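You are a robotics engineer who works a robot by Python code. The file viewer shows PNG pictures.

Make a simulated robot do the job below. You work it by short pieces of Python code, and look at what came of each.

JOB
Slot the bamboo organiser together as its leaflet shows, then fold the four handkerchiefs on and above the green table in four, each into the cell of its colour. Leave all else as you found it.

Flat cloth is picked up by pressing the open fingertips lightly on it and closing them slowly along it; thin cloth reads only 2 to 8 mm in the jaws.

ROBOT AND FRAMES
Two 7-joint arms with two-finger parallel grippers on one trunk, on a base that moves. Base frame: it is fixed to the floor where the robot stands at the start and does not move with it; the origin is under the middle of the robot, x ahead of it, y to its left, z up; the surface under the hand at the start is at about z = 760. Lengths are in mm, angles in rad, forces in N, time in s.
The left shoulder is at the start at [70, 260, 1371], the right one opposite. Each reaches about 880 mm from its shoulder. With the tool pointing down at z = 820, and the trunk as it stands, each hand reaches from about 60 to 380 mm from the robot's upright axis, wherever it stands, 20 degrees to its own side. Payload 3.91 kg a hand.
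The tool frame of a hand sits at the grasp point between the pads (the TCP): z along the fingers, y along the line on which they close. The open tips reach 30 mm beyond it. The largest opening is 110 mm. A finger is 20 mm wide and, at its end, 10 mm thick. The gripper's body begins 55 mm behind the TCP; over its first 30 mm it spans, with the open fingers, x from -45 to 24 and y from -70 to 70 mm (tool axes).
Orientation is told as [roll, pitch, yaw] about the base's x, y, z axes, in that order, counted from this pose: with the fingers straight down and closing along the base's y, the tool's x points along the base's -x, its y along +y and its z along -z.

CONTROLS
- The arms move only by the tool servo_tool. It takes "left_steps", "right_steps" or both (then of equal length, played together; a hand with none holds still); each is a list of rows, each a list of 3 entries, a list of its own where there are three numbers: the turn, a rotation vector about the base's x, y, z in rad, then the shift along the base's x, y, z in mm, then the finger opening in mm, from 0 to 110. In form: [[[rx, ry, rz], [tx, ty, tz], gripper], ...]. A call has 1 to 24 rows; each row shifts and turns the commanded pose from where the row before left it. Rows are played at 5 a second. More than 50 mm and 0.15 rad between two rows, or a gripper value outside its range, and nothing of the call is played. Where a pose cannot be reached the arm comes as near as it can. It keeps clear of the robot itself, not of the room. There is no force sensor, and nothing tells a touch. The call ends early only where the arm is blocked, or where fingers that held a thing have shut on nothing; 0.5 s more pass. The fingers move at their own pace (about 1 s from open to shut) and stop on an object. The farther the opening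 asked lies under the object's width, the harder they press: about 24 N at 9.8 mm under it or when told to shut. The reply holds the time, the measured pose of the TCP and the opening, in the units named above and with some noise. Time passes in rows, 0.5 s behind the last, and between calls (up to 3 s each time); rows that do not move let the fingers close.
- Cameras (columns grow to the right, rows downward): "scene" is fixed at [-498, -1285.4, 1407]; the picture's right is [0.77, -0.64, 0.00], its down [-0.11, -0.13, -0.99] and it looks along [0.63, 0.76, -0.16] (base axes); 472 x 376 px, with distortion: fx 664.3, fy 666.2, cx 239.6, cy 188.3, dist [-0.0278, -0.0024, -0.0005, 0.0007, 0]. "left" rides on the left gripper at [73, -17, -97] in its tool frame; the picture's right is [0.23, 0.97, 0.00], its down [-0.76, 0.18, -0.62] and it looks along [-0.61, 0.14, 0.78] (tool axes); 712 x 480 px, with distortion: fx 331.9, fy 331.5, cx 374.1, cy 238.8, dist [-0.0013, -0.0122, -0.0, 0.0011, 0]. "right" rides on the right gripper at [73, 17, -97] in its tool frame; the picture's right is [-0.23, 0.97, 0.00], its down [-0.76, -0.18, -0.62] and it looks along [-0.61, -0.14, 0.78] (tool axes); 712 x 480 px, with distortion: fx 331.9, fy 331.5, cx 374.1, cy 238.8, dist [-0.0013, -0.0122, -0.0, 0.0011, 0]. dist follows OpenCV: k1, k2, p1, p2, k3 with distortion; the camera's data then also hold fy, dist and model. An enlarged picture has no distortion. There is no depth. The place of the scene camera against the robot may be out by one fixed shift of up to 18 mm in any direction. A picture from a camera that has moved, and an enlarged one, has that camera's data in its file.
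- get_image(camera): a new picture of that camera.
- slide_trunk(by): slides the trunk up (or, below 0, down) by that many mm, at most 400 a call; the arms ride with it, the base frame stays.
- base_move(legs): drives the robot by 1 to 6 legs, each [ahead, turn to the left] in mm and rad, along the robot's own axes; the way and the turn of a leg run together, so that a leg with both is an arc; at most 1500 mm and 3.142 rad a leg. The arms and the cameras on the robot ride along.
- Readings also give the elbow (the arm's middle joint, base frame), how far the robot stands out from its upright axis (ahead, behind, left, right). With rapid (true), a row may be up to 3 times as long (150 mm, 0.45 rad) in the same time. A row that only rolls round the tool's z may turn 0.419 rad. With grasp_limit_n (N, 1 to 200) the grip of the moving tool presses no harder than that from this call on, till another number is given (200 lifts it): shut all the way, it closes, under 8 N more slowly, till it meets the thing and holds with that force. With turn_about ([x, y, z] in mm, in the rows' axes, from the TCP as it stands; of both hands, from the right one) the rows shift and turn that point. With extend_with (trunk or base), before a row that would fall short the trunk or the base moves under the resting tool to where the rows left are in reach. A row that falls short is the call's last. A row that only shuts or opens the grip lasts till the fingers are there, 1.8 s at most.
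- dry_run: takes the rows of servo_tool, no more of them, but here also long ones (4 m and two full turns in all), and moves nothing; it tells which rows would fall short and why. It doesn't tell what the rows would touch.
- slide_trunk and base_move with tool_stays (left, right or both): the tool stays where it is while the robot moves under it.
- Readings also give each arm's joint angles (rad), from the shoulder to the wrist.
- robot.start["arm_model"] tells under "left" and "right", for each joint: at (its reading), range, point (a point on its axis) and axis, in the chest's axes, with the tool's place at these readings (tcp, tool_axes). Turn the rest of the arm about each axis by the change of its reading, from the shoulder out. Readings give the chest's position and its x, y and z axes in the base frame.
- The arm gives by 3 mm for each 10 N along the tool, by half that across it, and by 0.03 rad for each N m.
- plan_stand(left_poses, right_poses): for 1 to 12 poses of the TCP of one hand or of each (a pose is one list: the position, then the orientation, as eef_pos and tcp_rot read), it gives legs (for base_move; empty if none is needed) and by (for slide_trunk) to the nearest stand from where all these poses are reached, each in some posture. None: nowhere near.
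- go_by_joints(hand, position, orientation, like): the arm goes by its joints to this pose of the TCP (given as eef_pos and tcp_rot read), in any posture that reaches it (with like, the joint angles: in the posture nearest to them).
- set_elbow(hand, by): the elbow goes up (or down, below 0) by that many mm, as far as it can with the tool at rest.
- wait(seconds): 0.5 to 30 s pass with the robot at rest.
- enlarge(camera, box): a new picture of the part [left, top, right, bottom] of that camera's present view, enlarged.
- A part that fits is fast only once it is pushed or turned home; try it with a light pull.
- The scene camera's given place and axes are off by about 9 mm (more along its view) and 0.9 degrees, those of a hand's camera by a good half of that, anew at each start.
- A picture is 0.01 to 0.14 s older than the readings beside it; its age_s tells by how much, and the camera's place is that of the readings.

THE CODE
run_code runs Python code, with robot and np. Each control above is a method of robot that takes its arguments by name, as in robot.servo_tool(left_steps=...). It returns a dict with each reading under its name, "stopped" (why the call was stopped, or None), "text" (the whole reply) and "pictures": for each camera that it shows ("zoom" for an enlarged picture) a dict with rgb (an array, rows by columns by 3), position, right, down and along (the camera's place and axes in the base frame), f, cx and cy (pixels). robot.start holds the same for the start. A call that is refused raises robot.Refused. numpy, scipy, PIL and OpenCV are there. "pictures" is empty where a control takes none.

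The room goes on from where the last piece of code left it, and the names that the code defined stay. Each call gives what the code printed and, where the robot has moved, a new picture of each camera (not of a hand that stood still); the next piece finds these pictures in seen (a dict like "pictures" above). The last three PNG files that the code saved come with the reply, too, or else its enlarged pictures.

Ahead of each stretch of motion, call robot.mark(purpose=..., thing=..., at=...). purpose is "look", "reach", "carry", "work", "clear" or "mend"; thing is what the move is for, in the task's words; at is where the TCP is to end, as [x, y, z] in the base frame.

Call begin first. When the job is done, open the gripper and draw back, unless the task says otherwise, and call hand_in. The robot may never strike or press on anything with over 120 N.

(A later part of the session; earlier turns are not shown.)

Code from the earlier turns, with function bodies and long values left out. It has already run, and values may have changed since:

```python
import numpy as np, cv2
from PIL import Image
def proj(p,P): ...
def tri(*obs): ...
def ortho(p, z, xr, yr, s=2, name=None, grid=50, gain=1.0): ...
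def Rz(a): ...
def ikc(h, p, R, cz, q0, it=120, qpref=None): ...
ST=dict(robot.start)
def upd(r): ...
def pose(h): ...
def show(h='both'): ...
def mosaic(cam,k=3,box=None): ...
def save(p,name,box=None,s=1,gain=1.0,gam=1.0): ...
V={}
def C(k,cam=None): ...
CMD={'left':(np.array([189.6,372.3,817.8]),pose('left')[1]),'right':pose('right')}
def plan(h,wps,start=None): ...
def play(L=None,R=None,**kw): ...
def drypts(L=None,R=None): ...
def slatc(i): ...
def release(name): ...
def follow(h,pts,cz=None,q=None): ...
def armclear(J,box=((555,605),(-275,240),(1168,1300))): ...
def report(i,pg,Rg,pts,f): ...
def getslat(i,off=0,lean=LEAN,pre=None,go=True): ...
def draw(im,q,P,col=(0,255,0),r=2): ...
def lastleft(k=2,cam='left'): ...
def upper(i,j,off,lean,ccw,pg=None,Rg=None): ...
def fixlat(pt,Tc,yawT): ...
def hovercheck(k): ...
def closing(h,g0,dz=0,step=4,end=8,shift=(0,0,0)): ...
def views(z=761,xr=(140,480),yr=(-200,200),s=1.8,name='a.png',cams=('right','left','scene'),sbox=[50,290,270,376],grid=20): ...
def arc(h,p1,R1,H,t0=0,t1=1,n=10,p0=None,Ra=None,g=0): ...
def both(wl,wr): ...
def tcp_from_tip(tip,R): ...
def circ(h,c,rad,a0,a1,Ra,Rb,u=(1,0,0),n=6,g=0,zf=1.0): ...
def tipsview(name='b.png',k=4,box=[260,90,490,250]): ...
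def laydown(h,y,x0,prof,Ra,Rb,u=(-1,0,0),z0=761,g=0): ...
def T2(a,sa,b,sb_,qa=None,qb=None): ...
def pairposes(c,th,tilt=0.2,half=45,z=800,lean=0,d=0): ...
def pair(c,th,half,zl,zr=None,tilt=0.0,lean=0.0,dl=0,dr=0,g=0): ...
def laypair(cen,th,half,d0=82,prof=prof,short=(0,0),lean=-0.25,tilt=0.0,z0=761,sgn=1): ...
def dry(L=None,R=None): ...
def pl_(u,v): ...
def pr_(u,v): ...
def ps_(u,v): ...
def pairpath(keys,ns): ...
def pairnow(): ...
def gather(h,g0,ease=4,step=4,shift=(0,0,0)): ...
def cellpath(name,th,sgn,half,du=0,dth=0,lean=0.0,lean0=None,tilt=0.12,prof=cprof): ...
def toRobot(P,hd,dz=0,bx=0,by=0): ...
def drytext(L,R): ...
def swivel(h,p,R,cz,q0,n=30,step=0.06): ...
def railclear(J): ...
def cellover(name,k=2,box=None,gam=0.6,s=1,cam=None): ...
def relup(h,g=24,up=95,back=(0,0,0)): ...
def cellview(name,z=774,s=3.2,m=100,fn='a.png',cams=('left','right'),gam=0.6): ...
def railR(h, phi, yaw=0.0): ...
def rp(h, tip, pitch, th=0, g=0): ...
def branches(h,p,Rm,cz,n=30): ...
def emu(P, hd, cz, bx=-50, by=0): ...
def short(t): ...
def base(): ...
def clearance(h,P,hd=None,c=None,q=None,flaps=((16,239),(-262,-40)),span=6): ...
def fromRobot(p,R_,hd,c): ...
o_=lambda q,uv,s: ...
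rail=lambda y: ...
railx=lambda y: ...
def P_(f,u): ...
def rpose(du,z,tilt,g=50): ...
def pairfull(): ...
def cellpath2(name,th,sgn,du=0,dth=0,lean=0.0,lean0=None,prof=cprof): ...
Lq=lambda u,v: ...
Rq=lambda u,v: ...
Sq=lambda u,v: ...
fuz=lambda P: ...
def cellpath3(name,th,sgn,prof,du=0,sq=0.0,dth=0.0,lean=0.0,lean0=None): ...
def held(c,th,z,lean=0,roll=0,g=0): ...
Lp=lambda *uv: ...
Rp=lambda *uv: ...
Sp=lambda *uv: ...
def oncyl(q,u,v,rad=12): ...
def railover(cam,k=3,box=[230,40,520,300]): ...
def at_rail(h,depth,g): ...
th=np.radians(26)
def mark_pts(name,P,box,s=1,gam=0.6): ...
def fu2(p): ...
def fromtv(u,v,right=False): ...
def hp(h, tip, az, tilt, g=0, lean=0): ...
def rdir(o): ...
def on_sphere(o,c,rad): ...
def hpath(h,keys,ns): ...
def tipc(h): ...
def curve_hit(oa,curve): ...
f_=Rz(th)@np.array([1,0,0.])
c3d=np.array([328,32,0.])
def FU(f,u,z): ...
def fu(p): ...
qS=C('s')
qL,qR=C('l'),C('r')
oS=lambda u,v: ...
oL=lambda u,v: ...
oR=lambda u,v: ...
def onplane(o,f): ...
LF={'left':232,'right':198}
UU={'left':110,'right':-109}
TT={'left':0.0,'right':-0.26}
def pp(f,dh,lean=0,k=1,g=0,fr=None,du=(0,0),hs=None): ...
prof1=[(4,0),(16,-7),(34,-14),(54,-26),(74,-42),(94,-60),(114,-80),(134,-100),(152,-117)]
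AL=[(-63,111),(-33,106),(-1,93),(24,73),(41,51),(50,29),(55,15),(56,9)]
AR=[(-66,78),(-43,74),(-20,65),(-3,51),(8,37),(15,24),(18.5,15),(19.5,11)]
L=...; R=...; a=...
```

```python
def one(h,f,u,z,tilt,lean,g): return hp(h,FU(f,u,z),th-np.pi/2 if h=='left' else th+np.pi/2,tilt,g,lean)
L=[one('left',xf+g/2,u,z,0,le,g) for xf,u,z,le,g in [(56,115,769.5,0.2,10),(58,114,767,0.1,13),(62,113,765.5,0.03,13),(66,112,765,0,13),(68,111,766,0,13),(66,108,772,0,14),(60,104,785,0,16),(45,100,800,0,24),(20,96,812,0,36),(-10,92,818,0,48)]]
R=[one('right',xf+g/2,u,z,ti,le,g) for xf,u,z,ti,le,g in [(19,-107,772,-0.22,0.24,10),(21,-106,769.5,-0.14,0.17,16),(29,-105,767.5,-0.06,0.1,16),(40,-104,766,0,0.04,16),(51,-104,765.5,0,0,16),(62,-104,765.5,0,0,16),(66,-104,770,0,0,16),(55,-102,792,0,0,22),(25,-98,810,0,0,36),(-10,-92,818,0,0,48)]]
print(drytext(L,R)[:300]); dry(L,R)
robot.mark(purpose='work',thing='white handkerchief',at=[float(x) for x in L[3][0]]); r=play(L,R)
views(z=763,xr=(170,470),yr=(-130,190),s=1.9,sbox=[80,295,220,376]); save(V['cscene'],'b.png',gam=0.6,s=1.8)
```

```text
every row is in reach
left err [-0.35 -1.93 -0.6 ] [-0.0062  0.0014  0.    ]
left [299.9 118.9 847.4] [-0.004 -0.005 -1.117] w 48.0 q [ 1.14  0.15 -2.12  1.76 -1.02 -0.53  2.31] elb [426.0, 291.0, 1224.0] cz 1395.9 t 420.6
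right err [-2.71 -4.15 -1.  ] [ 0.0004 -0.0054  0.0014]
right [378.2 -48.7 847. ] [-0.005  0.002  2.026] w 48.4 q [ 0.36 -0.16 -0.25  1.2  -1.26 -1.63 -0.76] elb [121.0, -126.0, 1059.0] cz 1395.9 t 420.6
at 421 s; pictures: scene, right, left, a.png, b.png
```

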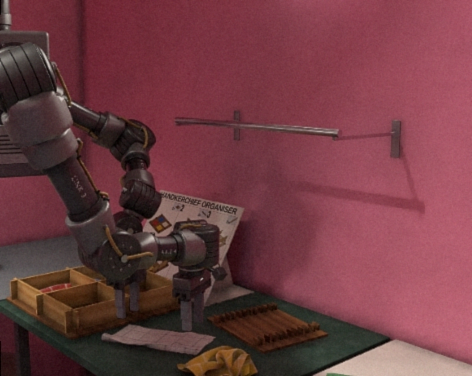

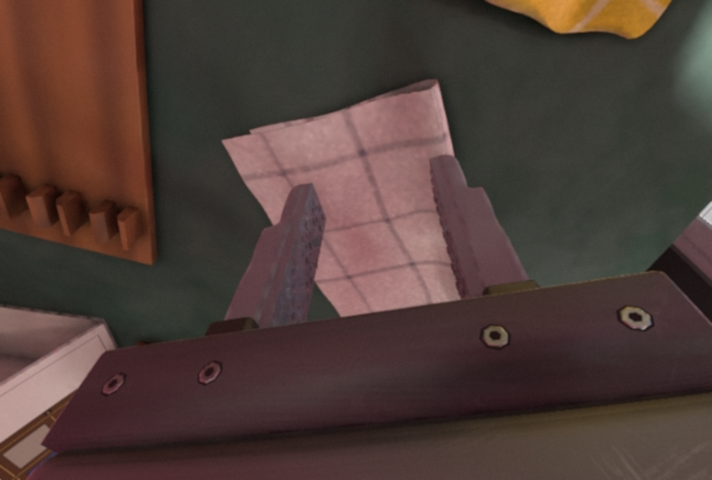

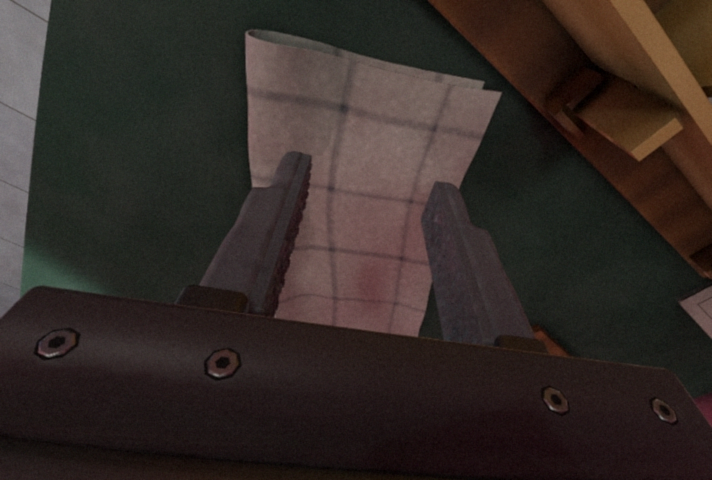

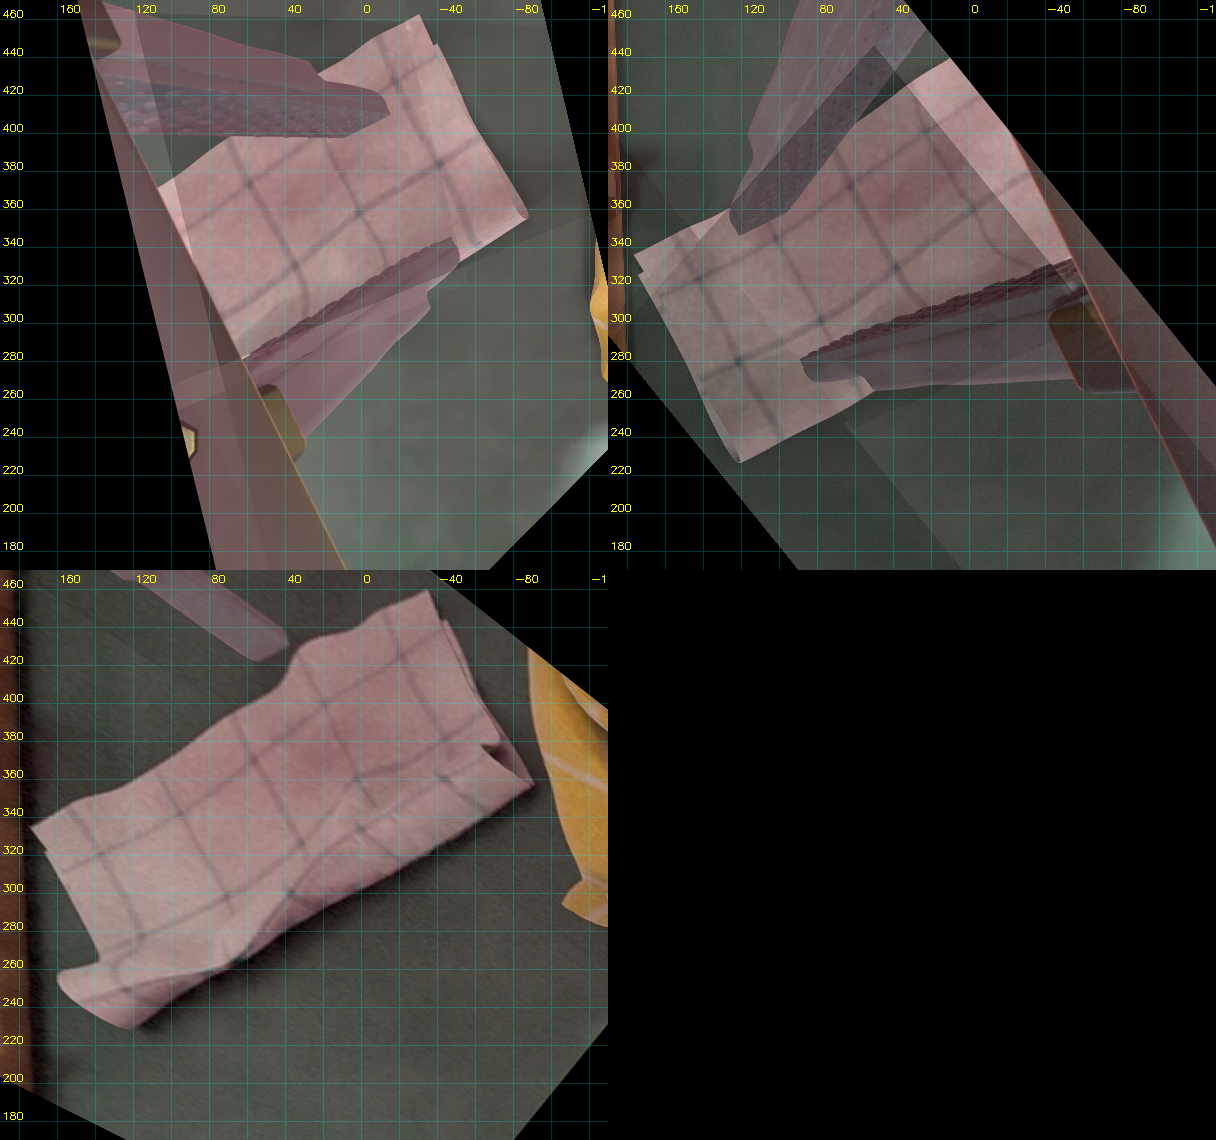

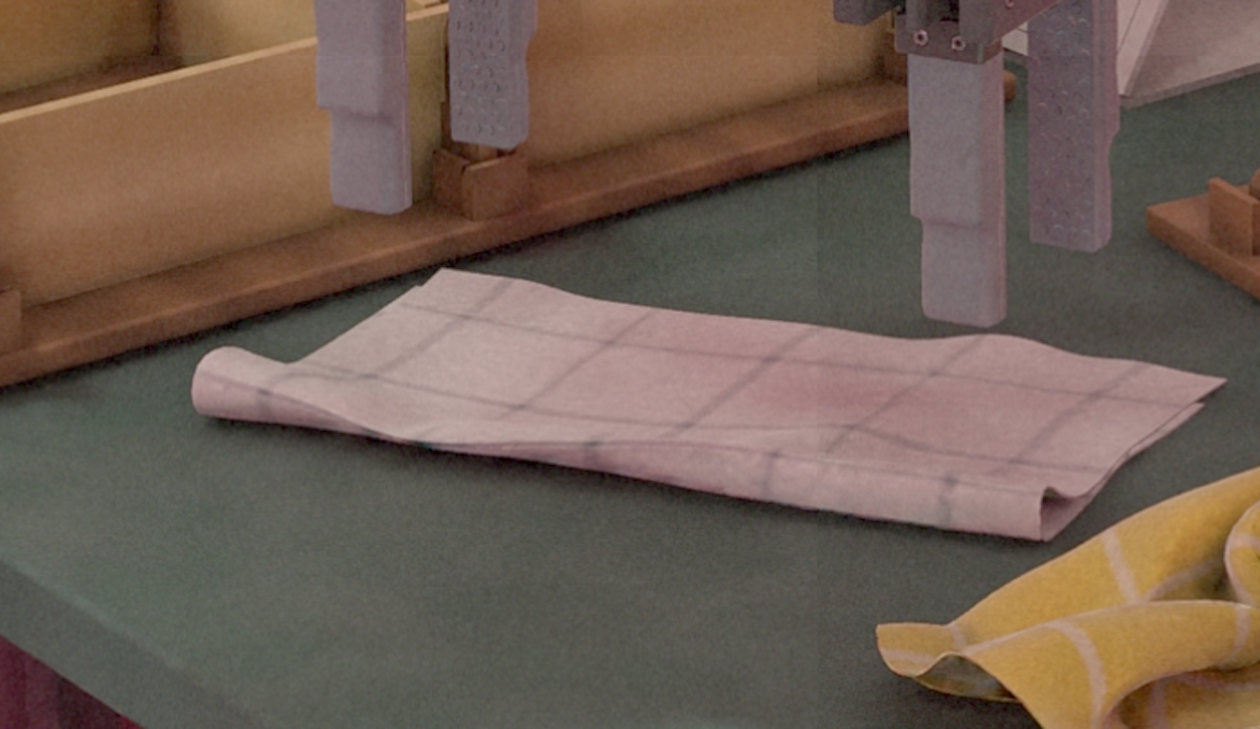

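```python
qL,qR,qS=C('cleft'),C('cright'),C('cscene')
def refine_cross(q,p,z=763,r=7):
    im=ortho(q,z,(p[0]-20,p[0]+20),(p[1]-20,p[1]+20),5,grid=0).astype(np.float32).mean(2)
    g=cv2.GaussianBlur(im,(0,0),6)/cv2.GaussianBlur(im,(0,0),30); c=100; w=int(r*5); sub=g[c-w:c+w,c-w:c+w]
    i,j=np.unravel_index(sub.argmin(),sub.shape); x=p[0]+20-(c-w+i)/5; y=p[1]+20-(c-w+j)/5
    uv=proj(q,np.array([x,y,z])); return (q,uv[0],uv[1])
X1=tri(refine_cross(qL,(372,62)),refine_cross(qR,(372,60))); X2=tri(refine_cross(qL,(329,37)),refine_cross(qR,(330,35))); print(X1,X2)
X1=X1[0];X2=X2[0]; dv=X1-X2; ang=np.arctan2(dv[1],dv[0]); print(np.degrees(ang))
th2=np.radians(31-90); u2=Rz(th2)@np.array([0,1,0.]); f2=Rz(th2)@np.array([1,0,0.])
pL=X1[:2]-u2[:2]*7; pR=X1[:2]-u2[:2]*83; c2=(pL+pR)/2; h2=38
c0,t0,h0,zl,zr=pairnow(); print(c0,np.degrees(t0),h0,c2)
for tl in (0.14,0.16,0.18,0.2,0.23):
    K=lambda **k:dict(dict(tilt=tl,lean=0,g=50,zr=k['zl']),**k)
    keys=[K(c=c0,th=th,half=h0,zl=818,tilt=0,g=48),K(c=c2+u2[:2]*8,th=th2+0.75,half=62,zl=812,tilt=0.1),K(c=c2+u2[:2]*8,th=th2,half=h2,zl=790,zr=790),K(c=c2,th=th2,half=h2,zl=757)]
    L,R=pairpath(keys,[6,6,2]); print(tl,drytext(L,R)[:250])
```

```text
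(array([373.42,  61.44, 760.99]), [0.3, 0.3]) (array([330.06,  36.79, 760.83]), [0.3, 0.3])
29.612778138680422
[340.58  38.14] 26.0 92.0 [334.85  38.26]
0.14 right hand would fall short: row 1, 2, 4, 5, 6, 7 (row 1: the arm would meet the robot's body; short by 11.0 mm and 0.122 rad; another posture of the arm reaches the last pose; with extend_with the robot looks for a place from which the rows are in r
0.16 right hand would fall short: row 1, 2, 4, 5, 6, 7 (row 1: the arm would meet the robot's body; short by 11.0 mm and 0.122 rad; another posture of the arm reaches the last pose; with extend_with the robot looks for a place from which the rows are in r
0.18 right hand would fall short: row 1, 2, 4, 5, 6, 7 (row 1: the arm would meet the robot's body; short by 11.0 mm and 0.122 rad; another posture of the arm reaches the last pose; with extend_with the robot looks for a place from which the rows are in r
0.2 right hand would fall short: row 1, 2, 4, 5, 6, 7 (row 1: the arm would meet the robot's body; short by 11.0 mm and 0.122 rad; another posture of the arm reaches the last pose; with extend_with the robot looks for a place from which the rows are in r
0.23 right hand would fall short: row 1, 2, 4, 5, 6 (row 1: the arm would meet the robot's body; short by 11.0 mm and 0.122 rad; another posture of the arm reaches the last pose; with extend_with the robot looks for a place from which the rows are in reac
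at 421 s; pictures: scene
```

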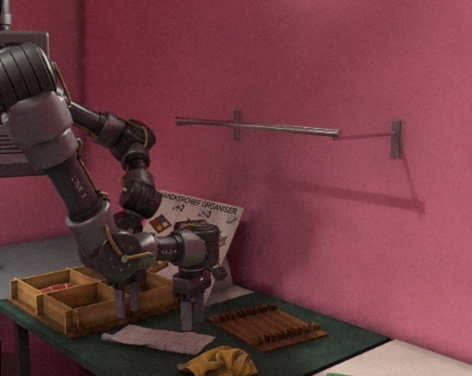

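```python
robot.mark(purpose='reach',thing='white handkerchief',at=[float(pR[0]),float(pR[1]),787.])
r=upd(robot.set_elbow(hand='right',by=160)); print(r['stopped']); show('right'); print(pose('right')[0]-CMD['right'][0])
for tl in (0.14,0.16,0.18,0.2,0.23):
    K=lambda **k:dict(dict(tilt=tl,lean=0,g=50,zr=k['zl']),**k)
    keys=[K(c=c0,th=th,half=h0,zl=818,tilt=0,g=48),K(c=c2+u2[:2]*8,th=th2+0.75,half=62,zl=812,tilt=0.1),K(c=c2+u2[:2]*8,th=th2,half=h2,zl=790,zr=790),K(c=c2,th=th2,half=h2,zl=757)]
    L,R=pairpath(keys,[6,6,2]); print(tl,drytext(L,R)[:250])
```

```text
None
right [377.7 -48.7 847.5] [-0.005  0.002  2.026] w 48.4 q [ 0.41 -0.14 -0.29  1.15 -1.41 -1.58 -0.58] elb [135.0, -134.0, 1066.0] cz 1396.0 t 421.4
[-3.21 -4.15 -0.5 ]
0.14 right hand would fall short: row 1, 2, 3, 4, 5, 6 (row 1: the arm would meet the robot's body; short by 4.0 mm and 0.052 rad; another posture of the arm reaches the last pose; with extend_with the robot looks for a place from which the rows are in re
0.16 right hand would fall short: row 1, 2, 3, 4, 5, 6 (row 1: the arm would meet the robot's body; short by 4.0 mm and 0.052 rad; another posture of the arm reaches the last pose; with extend_with the robot looks for a place from which the rows are in re
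0.18 right hand would fall short: row 1, 2, 3, 4, 5, 6 (row 1: the arm would meet the robot's body; short by 4.0 mm and 0.052 rad; another posture of the arm reaches the last pose; with extend_with the robot looks for a place from which the rows are in re
0.2 right hand would fall short: row 1, 2, 3, 4, 5, 6 (row 1: the arm would meet the robot's body; short by 4.0 mm and 0.052 rad; another posture of the arm reaches the last pose; with extend_with the robot looks for a place from which the rows are in re
0.23 right hand would fall short: row 1, 2, 3, 4, 5, 6 (row 1: the arm would meet the robot's body; short by 4.0 mm and 0.052 rad; another posture of the arm reaches the last pose; with extend_with the robot looks for a place from which the rows are in re
at 421 s; pictures: scene
```

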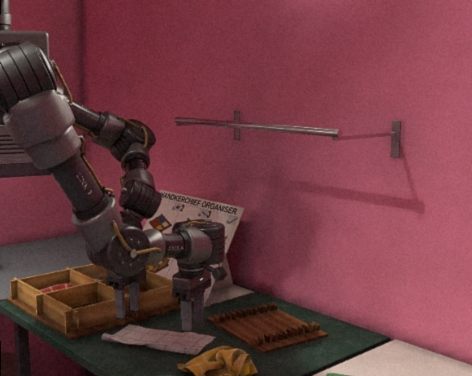

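```python
tl=0.18; A2=31
def endposes(z,du=0,tl=tl,g=50): return pair(c2+u2[:2]*du,th2,h2,z,z,tilt=tl,g=g)
tLh=np.r_[pL+u2[:2]*8,790]; tRh=np.r_[pR+u2[:2]*8,790]
res={}
for nm,(m1,m2) in dict(a=(((378,-60,820),80,0.08),((335,-25,812),48,0.16)),b=(((375,-75,825),75,0.15),((325,-30,815),45,0.2)),c=(((360,-70,825),85,0.25),((320,-25,815),50,0.22)),d=(((385,-70,820),70,0.0),((340,-30,812),40,0.1))).items():
    R=hpath('right',[(tipc('right'),116,0,48),(*m1,50),(*m2,50),(tRh,A2,tl,50)],[6,5,3])
    L=hpath('left',[(tipc('left'),-64,0,48),((335,115,818),-100,0.06,50),((368,92,810),-132,0.14,50),(tLh,A2-180,tl,50)],[6,5,3])
    e=endposes(757); res[nm]=(L,R); print(nm,drytext(L+[e[0]],R+[e[1]])[:200])
H_,c_=base(); q=np.array(ST['right_joint angles'])
for P in res['a'][1][1::2]:
    pl_=Rz(-H_)@(P[0]-[c_[0],c_[1],0]); Rl_=Rz(-H_)@P[1]; q,m=ikc('right',pl_,Rl_,c_[2],q,60); sw=swivel('right',pl_,Rl_,c_[2],q,n=25,step=0.12)
    print(np.round(q,2),round(min(x[1][2] for x in sw),2),round(max(x[1][2] for x in sw),2))
```

```text
a right hand would fall short: row 7, 8, 9, 10, 11 (row 7: the arm would meet the robot's body; short by 5.0 mm and 0.052 rad; another posture of the arm reaches the last pose; with extend_with the robo
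b right hand would fall short: row 3, 4, 5, 6, 7, 8, 9, 10, 11 (row 3: the arm would meet the robot's body; short by 4.0 mm and 0.087 rad; another posture of the arm reaches the last pose; with extend_w
c right hand would fall short: row 2, 3, 4, 5, 6, 7, 8, 9, 10, 11 (row 2: the arm would meet the robot's body; short by 6.0 mm and 0.105 rad; another posture of the arm reaches the last pose; with exten
d every row is in reach
[ 0.25 -0.16 -0.3   1.35 -0.57 -1.67 -1.2 ] -0.66 -0.2
[ 0.22 -0.16 -0.33  1.4  -0.25 -1.67 -1.28] -0.62 -0.14
[ 0.2  -0.16 -0.35  1.44 -0.02 -1.66 -1.29] -0.57 -0.09
[ 0.13 -0.15 -0.4   1.5   0.15 -1.63 -1.19] -0.58 -0.11
[ 0.07 -0.14 -0.45  1.57  0.22 -1.59 -0.99] -0.59 -0.18
[ 0.02 -0.11 -0.53  1.6   0.12 -1.52 -0.62] -1.03 -0.37
[ 0.02 -0.04 -0.67  1.58 -0.07 -1.45 -0.09] -1.63 -0.52
at 421 s; pictures: scene
```

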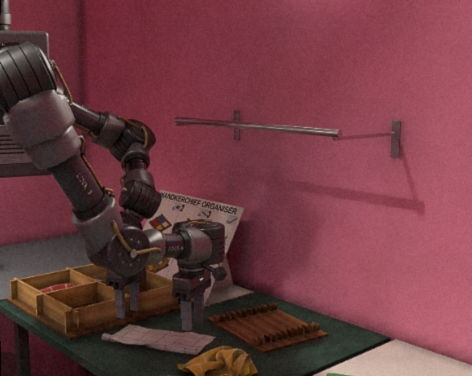

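```python
L,R=res['d']; r=play(L,R)
V['tl']=mosaic('left',3,[0,0,712,330]); V['tr']=mosaic('right',3,[0,0,712,330])
def ortho2(q,z,c,t,fr,ur,s=4):
    # rotated ortho: image right = +f2, up = +u2
    F=Rz(t)@np.array([1,0,0.]); U=Rz(t)@np.array([0,1,0.]); a=np.arange(fr[0],fr[1],1/s); b=np.arange(ur[1],ur[0],-1/s); Bb,Aa=np.meshgrid(b,a,indexing='ij')
    P=np.array([c[0],c[1],z])+Aa[...,None]*F+Bb[...,None]*U; uv=proj(q,P).astype(np.float32)
    im=cv2.remap(q['rgb'],uv[...,0],uv[...,1],cv2.INTER_CUBIC); im=np.clip(255*(im/255.)**0.65,0,255).astype(np.uint8); ov=im.copy()
    for x in range(int(np.ceil(fr[0]/20))*20,int(fr[1])+1,20): cv2.line(ov,(int((x-fr[0])*s),0),(int((x-fr[0])*s),im.shape[0]),(0,255,255) if x else (0,255,0),1)
    for y in range(int(np.ceil(ur[0]/20))*20,int(ur[1])+1,20): cv2.line(ov,(0,int((ur[1]-y)*s)),(im.shape[1],int((ur[1]-y)*s)),(0,255,255),1)
    im=cv2.addWeighted(im,0.72,ov,0.28,0)
    for x in range(int(np.ceil(fr[0]/20))*20,int(fr[1])+1,20): cv2.putText(im,str(x),(int((x-fr[0])*s)+2,12),0,0.4,(255,255,0),1)
    for y in range(int(np.ceil(ur[0]/20))*20,int(ur[1])+1,20): cv2.putText(im,str(y),(2,int((ur[1]-y)*s)-2),0,0.4,(255,255,0),1)
    return im
Image.fromarray(np.vstack([ortho2(C('tl'),762,c2,th2,(-135,135),(-20,85),4.5),ortho2(C('tr'),762,c2,th2,(-135,135),(-75,30),4.5)])).save('a.png')
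def fu2(p): p=np.asarray(p)[:2]-c2; return np.round([p@f2[:2],p@u2[:2]],1)
for h in ('left','right'): p,Rm=pose(h); print(h,fu2(p+30*Rm[:,2]))
```

```text
left err [-0.58 -1.72 -0.62] [ 0.0012  0.0019 -0.0008]
left [378.3  63.  818.9] [-0.002 -0.181 -2.601] w 51.0 q [ 1.18  0.08 -2.18  1.31 -0.77 -0.07  0.51] elb [426.0, 264.0, 1236.0] cz 1395.6 t 425.7
right err [-3.03 -3.84 -0.42] [-0.001  -0.0041 -0.0006]
right [301.5  16.2 819.1] [-0.003 -0.183  0.541] w 48.4 q [ 0.06 -0.01 -0.64  1.58 -0.47 -1.44  0.29] elb [-1.0, -139.0, 1020.0] cz 1395.6 t 425.7
left [ 1.1 44.6]
right [  1.8 -34.5]
at 426 s; pictures: scene, right, left, a.png
```

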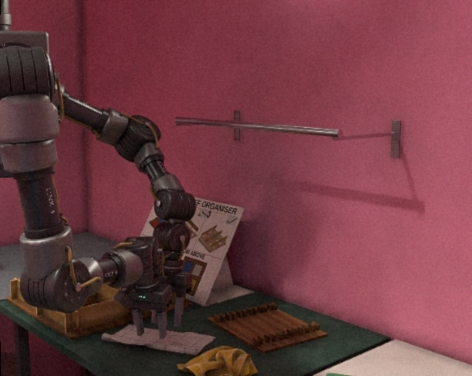

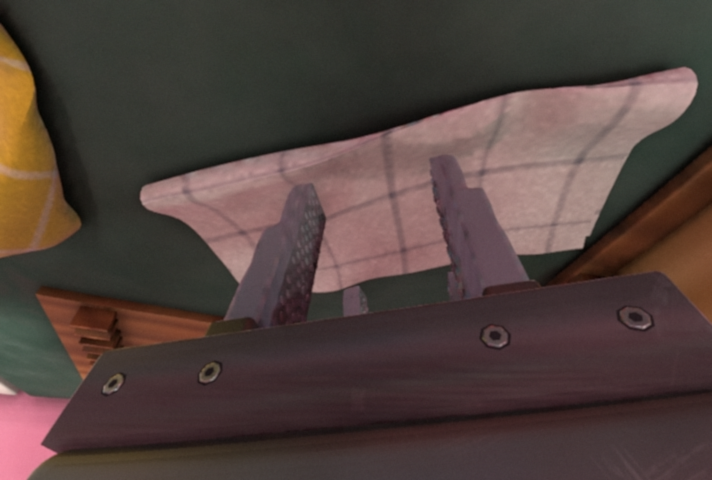

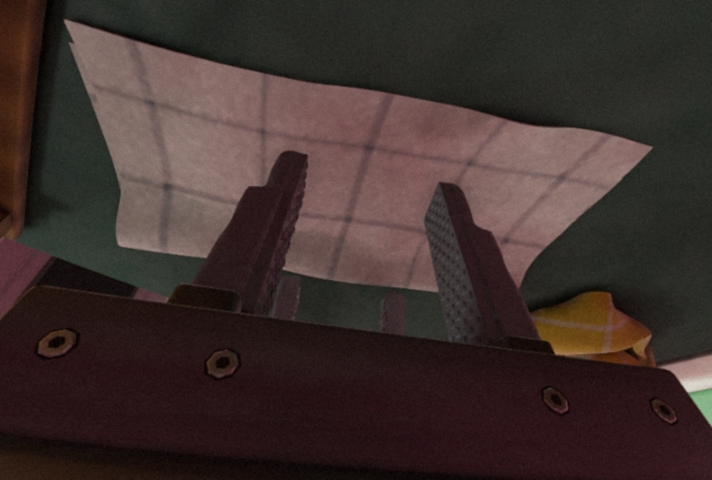

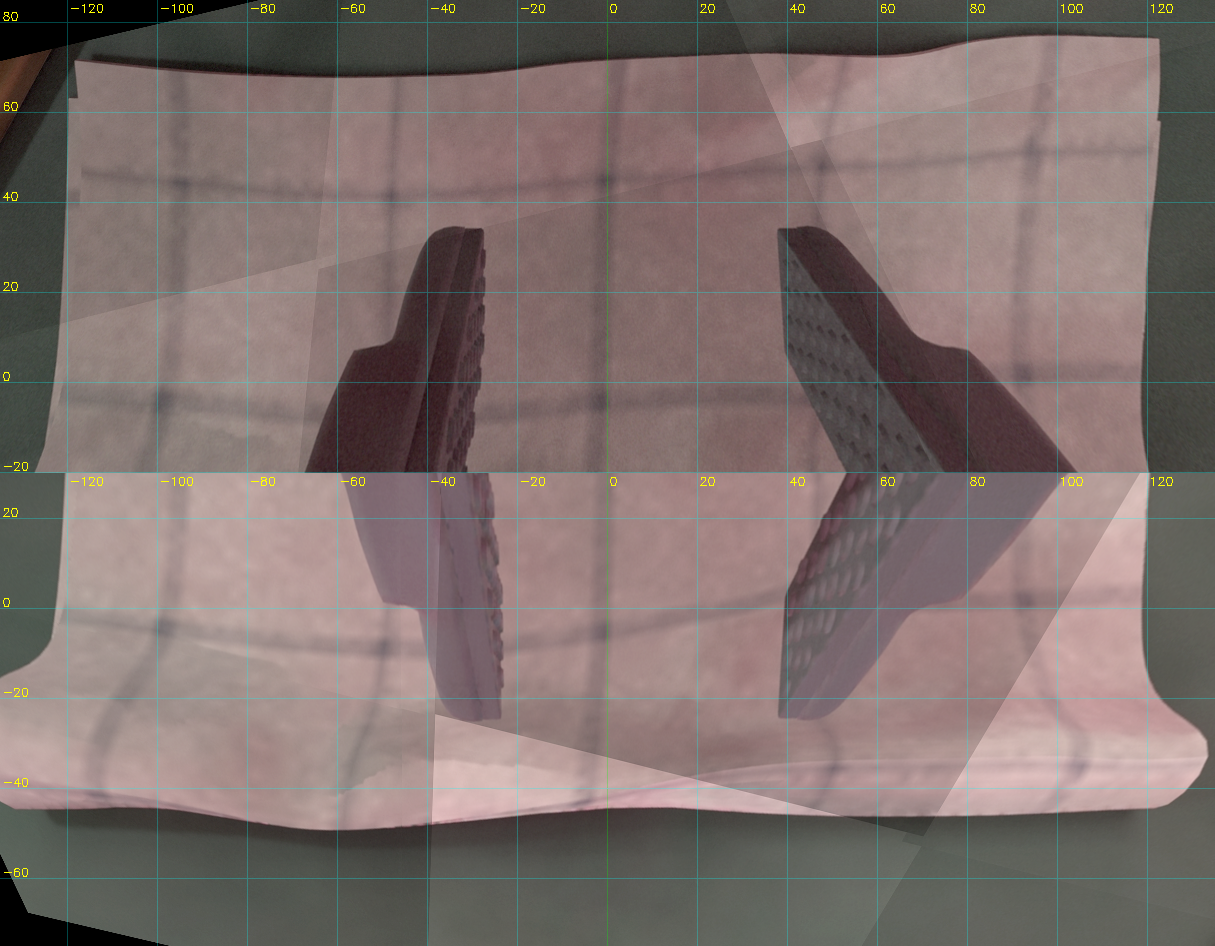

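```python
eL=pose('left')[0]-CMD['left'][0]; eR=pose('right')[0]-CMD['right'][0]; eL[2]=eR[2]=0
def at2(h,f,u,z,tilt=0.18,g=50):
    e=eL if h=='left' else eR
    return hp(h,np.array([c2[0],c2[1],z])+f2*f+u2*u-e,th2-np.pi/2 if h=='left' else th2+np.pi/2,tilt,g)
L=[at2('left',0,u,z) for u,z in ((45,781),(44,777),(41,772),(39.5,767),(39,762),(39,756.2))]
R=[at2('right',-2.8,u,z) for u,z in ((-33,777),(-33,768),(-37,766),(-40.5,764.5),(-41,761),(-41,756.2))]
dry(L,R); r=play(L,R)
for h in ('left','right'): p,Rm=pose(h); print(h,fu2(p+30*Rm[:,2]))
V['tl']=mosaic('left',3,[0,0,712,330]); V['tr']=mosaic('right',3,[0,0,712,330])
Image.fromarray(np.vstack([ortho2(C('tl'),762,c2,th2,(-135,135),(-20,85),4.5),ortho2(C('tr'),762,c2,th2,(-135,135),(-75,30),4.5)])).save('a.png')
save(mosaic('scene',6,[90,295,220,375]),'b.png',gam=0.6,s=1.6)
```

```text
left err [-0.36 -3.03  7.28] [-0.0059  0.0023  0.0023]
left [373.1  59.8 793. ] [ 0.004 -0.185 -2.599] w 49.2 q [ 1.1   0.07 -2.14  1.19 -0.78 -0.07  0.42] elb [410.0, 261.0, 1209.0] cz 1396.9 t 427.6
right err [-2.88 -3.92  6.88] [ 0.0016 -0.0084 -0.0026]
right [293.8  16.7 792.6] [-0.003 -0.188  0.539] w 50.2 q [ 0.08  0.03 -0.72  1.5  -0.42 -1.33  0.31] elb [2.0, -152.0, 1021.0] cz 1396.9 t 427.6
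left [ 1.4 38.4]
right [ -2.6 -40.7]
at 428 s; pictures: scene, right, left, a.png, b.png
```

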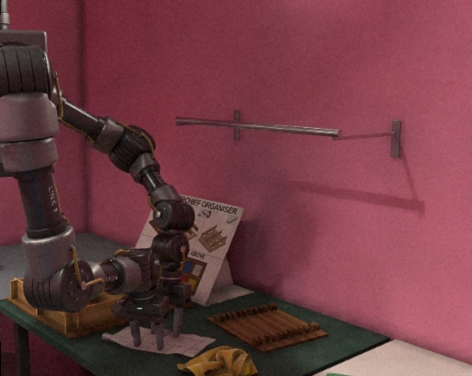

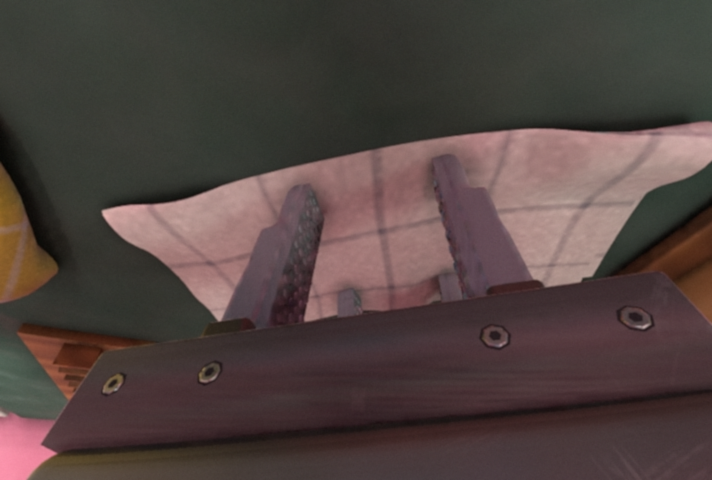

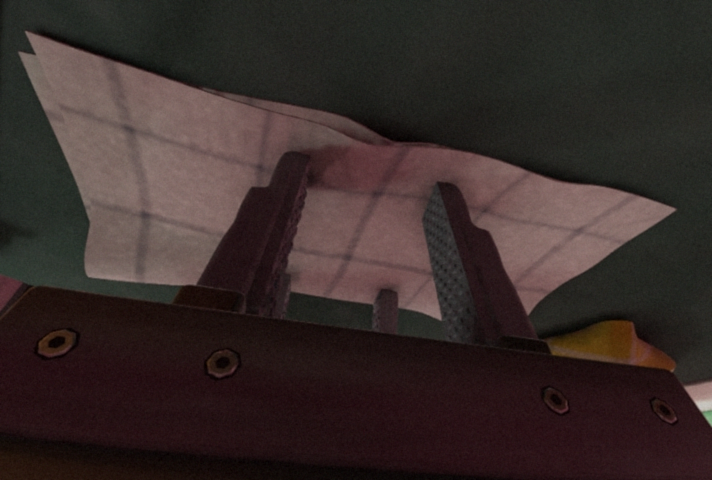

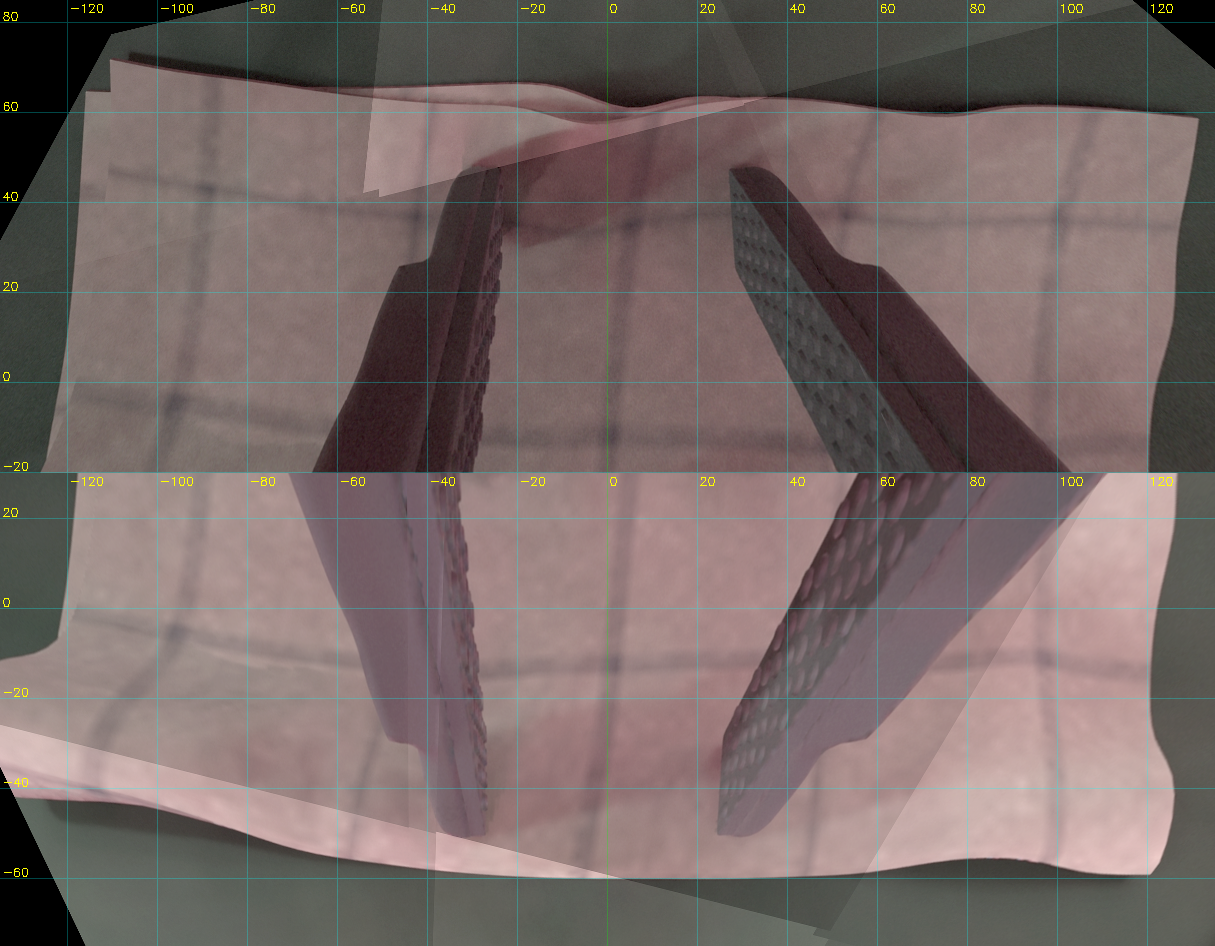

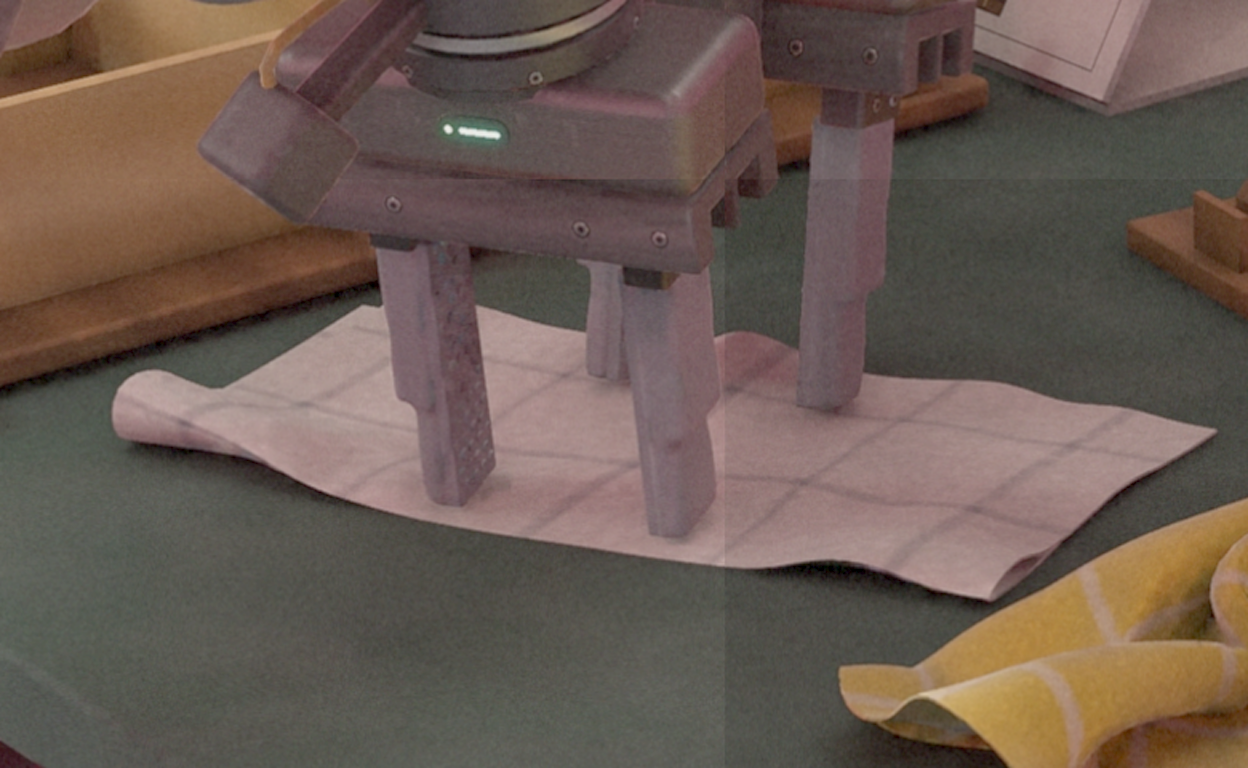

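```python
L=[at2('left',f,39,z) for f,z in ((0,766),(2,769),(4.6,768),(4.6,762),(4.6,756.2))]
r=play(L,None)
for h in ('left','right'): p,Rm=pose(h); print(h,fu2(p+30*Rm[:,2]))
V['tl']=mosaic('left',3,[0,0,712,330])
Image.fromarray(ortho2(C('tl'),763,c2,th2,(-135,135),(-20,85),4.5)).save('a.png')
```

```text
left err [-1.63 -1.88  7.28] [-0.001   0.0017  0.0015]
left [374.2  57.  793. ] [ 0.    -0.182 -2.599] w 50.2 q [ 1.09  0.06 -2.13  1.18 -0.79 -0.07  0.42] elb [408.0, 258.0, 1208.0] cz 1397.2 t 428.9
left [ 4.2 38. ]
right [ -2.7 -40.7]
at 429 s; pictures: scene, a.png
```

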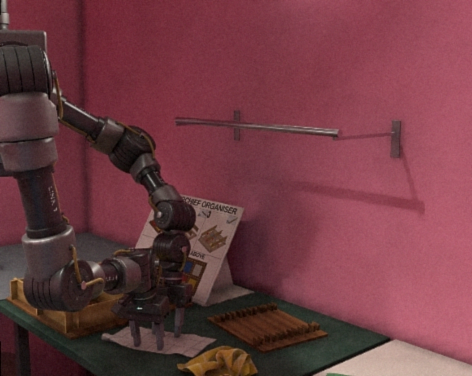

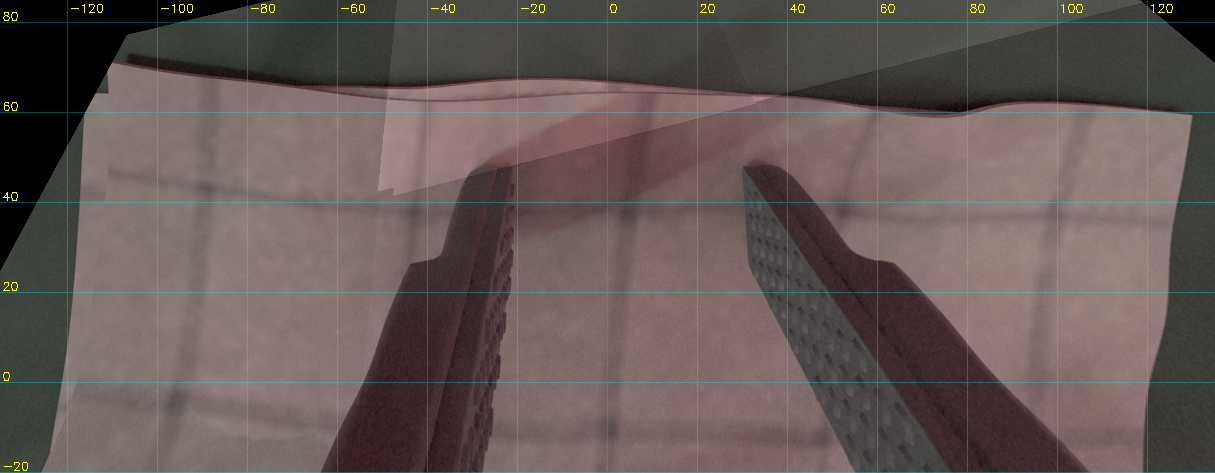

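```python
robot.mark(purpose='work',thing='white handkerchief',at=[float(x) for x in CMD['left'][0]])
r=play(gather('left',50),gather('right',50))
a=mosaic('left',5,[280,110,470,260]); b=mosaic('right',5,[270,110,460,260]); save(np.hstack([a['rgb'],b['rgb']]),'d.png',gam=0.55,s=0.8)
save(mosaic('scene',6,[90,295,220,375]),'b.png',gam=0.6,s=1.6)
```

```text
left err [-0.73 -3.98  3.38] [-0.007   0.004   0.0023]
left [375.1  54.9 793.1] [ 0.004 -0.187 -2.599] w 4.8 q [ 1.09  0.06 -2.13  1.18 -0.79 -0.07  0.42] elb [409.0, 258.0, 1208.0] cz 1396.4 t 433.5
right err [-2.58 -2.82  2.88] [ 0.0015 -0.0026 -0.0021]
right [294.1  17.8 792.6] [ 0.    -0.183  0.539] w 2.2 q [ 0.08  0.03 -0.71  1.5  -0.42 -1.34  0.31] elb [2.0, -151.0, 1021.0] cz 1396.4 t 433.5
at 434 s; pictures: scene, right, left, d.png, b.png
```

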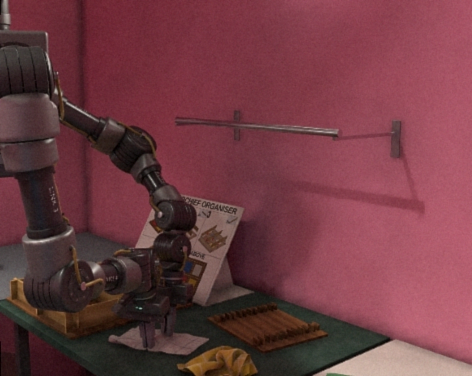

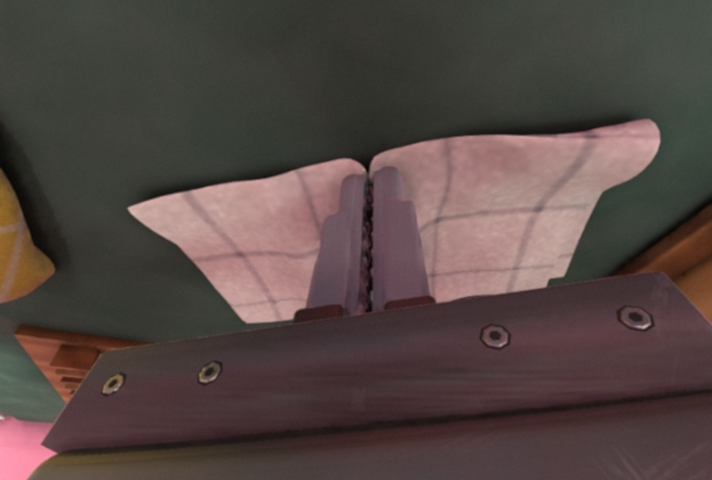

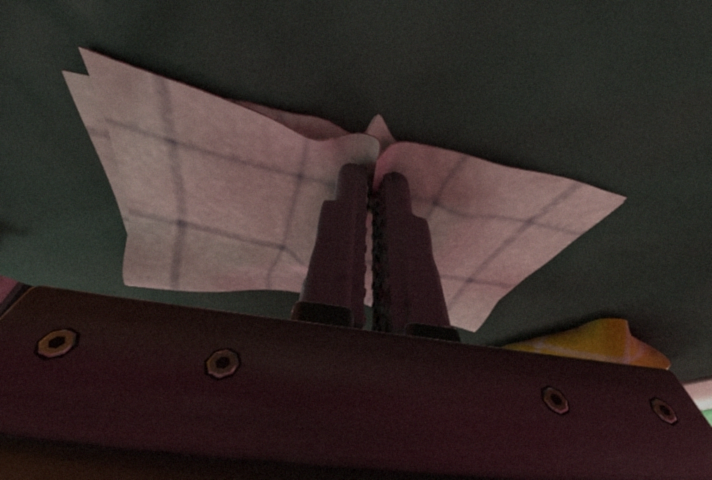

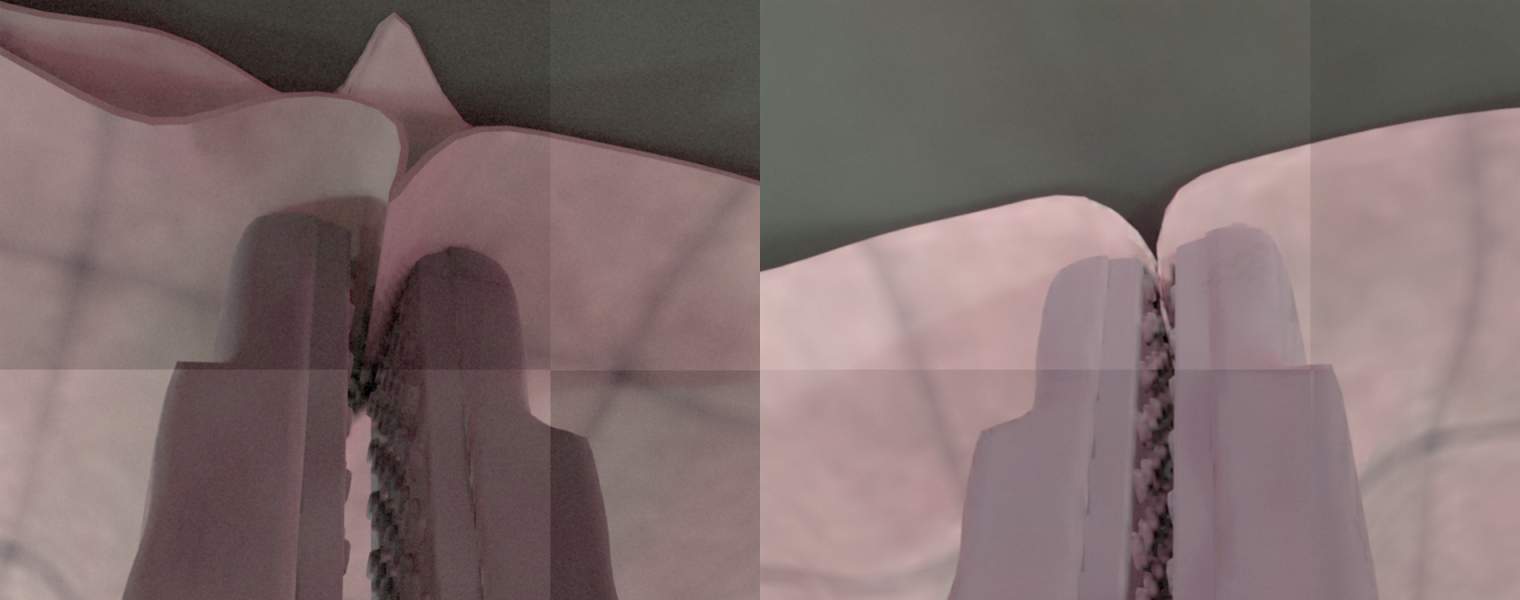

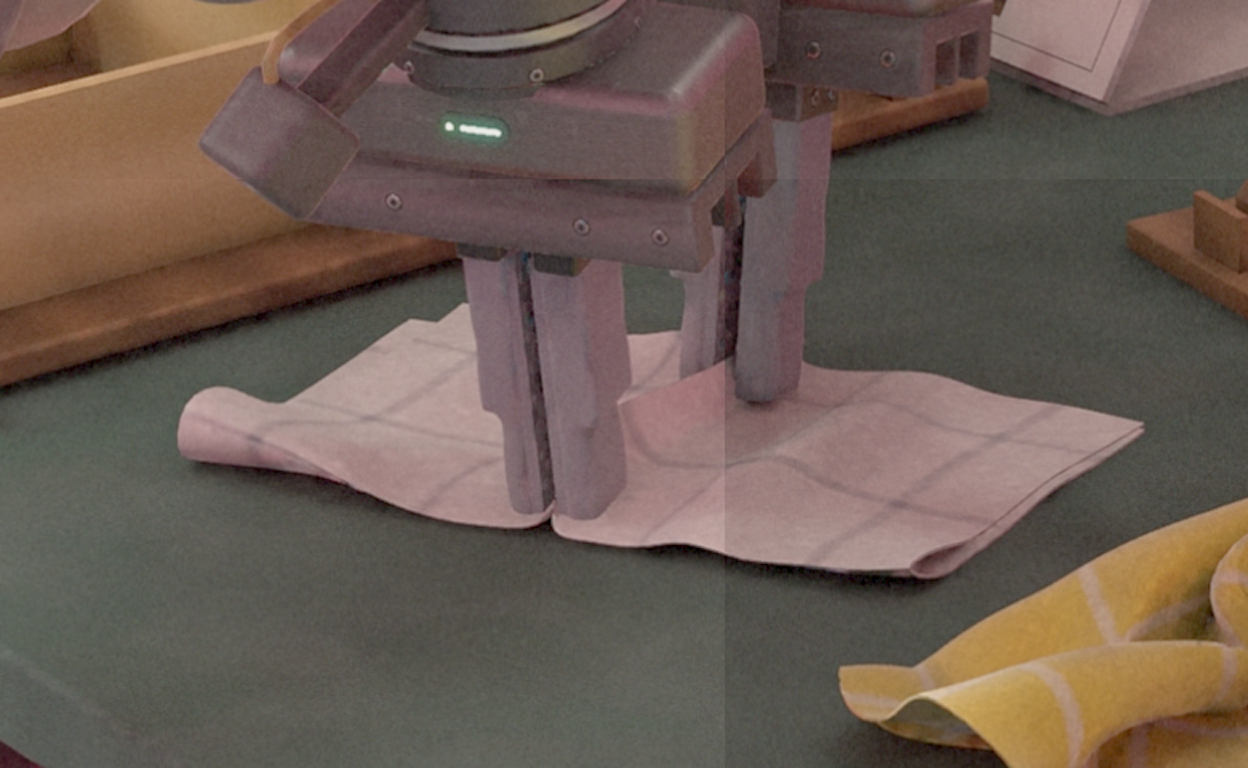

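```python
V['b4']=mosaic('left',5,[280,90,470,240])
dz=[8,18,28]
L=[(CMD['left'][0]+[0,0,d_],CMD['left'][1],0) for d_ in dz]; R=[(CMD['right'][0]+[0,0,d_],CMD['right'][1],0) for d_ in dz]
r=play(L,R)
a=mosaic('left',5,[280,90,470,240]); save(np.hstack([V['b4']['rgb'],a['rgb']]),'d.png',gam=0.55,s=0.8)
save(mosaic('scene',6,[90,295,220,375]),'b.png',gam=0.6,s=1.6)
```

```text
left err [-0.83 -1.98 -0.42] [-0.0026  0.0043  0.0015]
left [375.   56.9 817.3] [ 0.    -0.185 -2.599] w 2.0 q [ 1.14  0.09 -2.1   1.28 -0.83 -0.1   0.46] elb [420.0, 267.0, 1223.0] cz 1396.7 t 435.4
right err [-2.98 -2.52 -0.12] [-0.0027  0.0007 -0.0024]
right [293.7  18.1 817.6] [-0.002 -0.178  0.539] w 2.2 q [ 0.05  0.   -0.65  1.59 -0.46 -1.44  0.29] elb [-6.0, -140.0, 1020.0] cz 1396.7 t 435.4
at 435 s; pictures: scene, right, left, d.png, b.png
```

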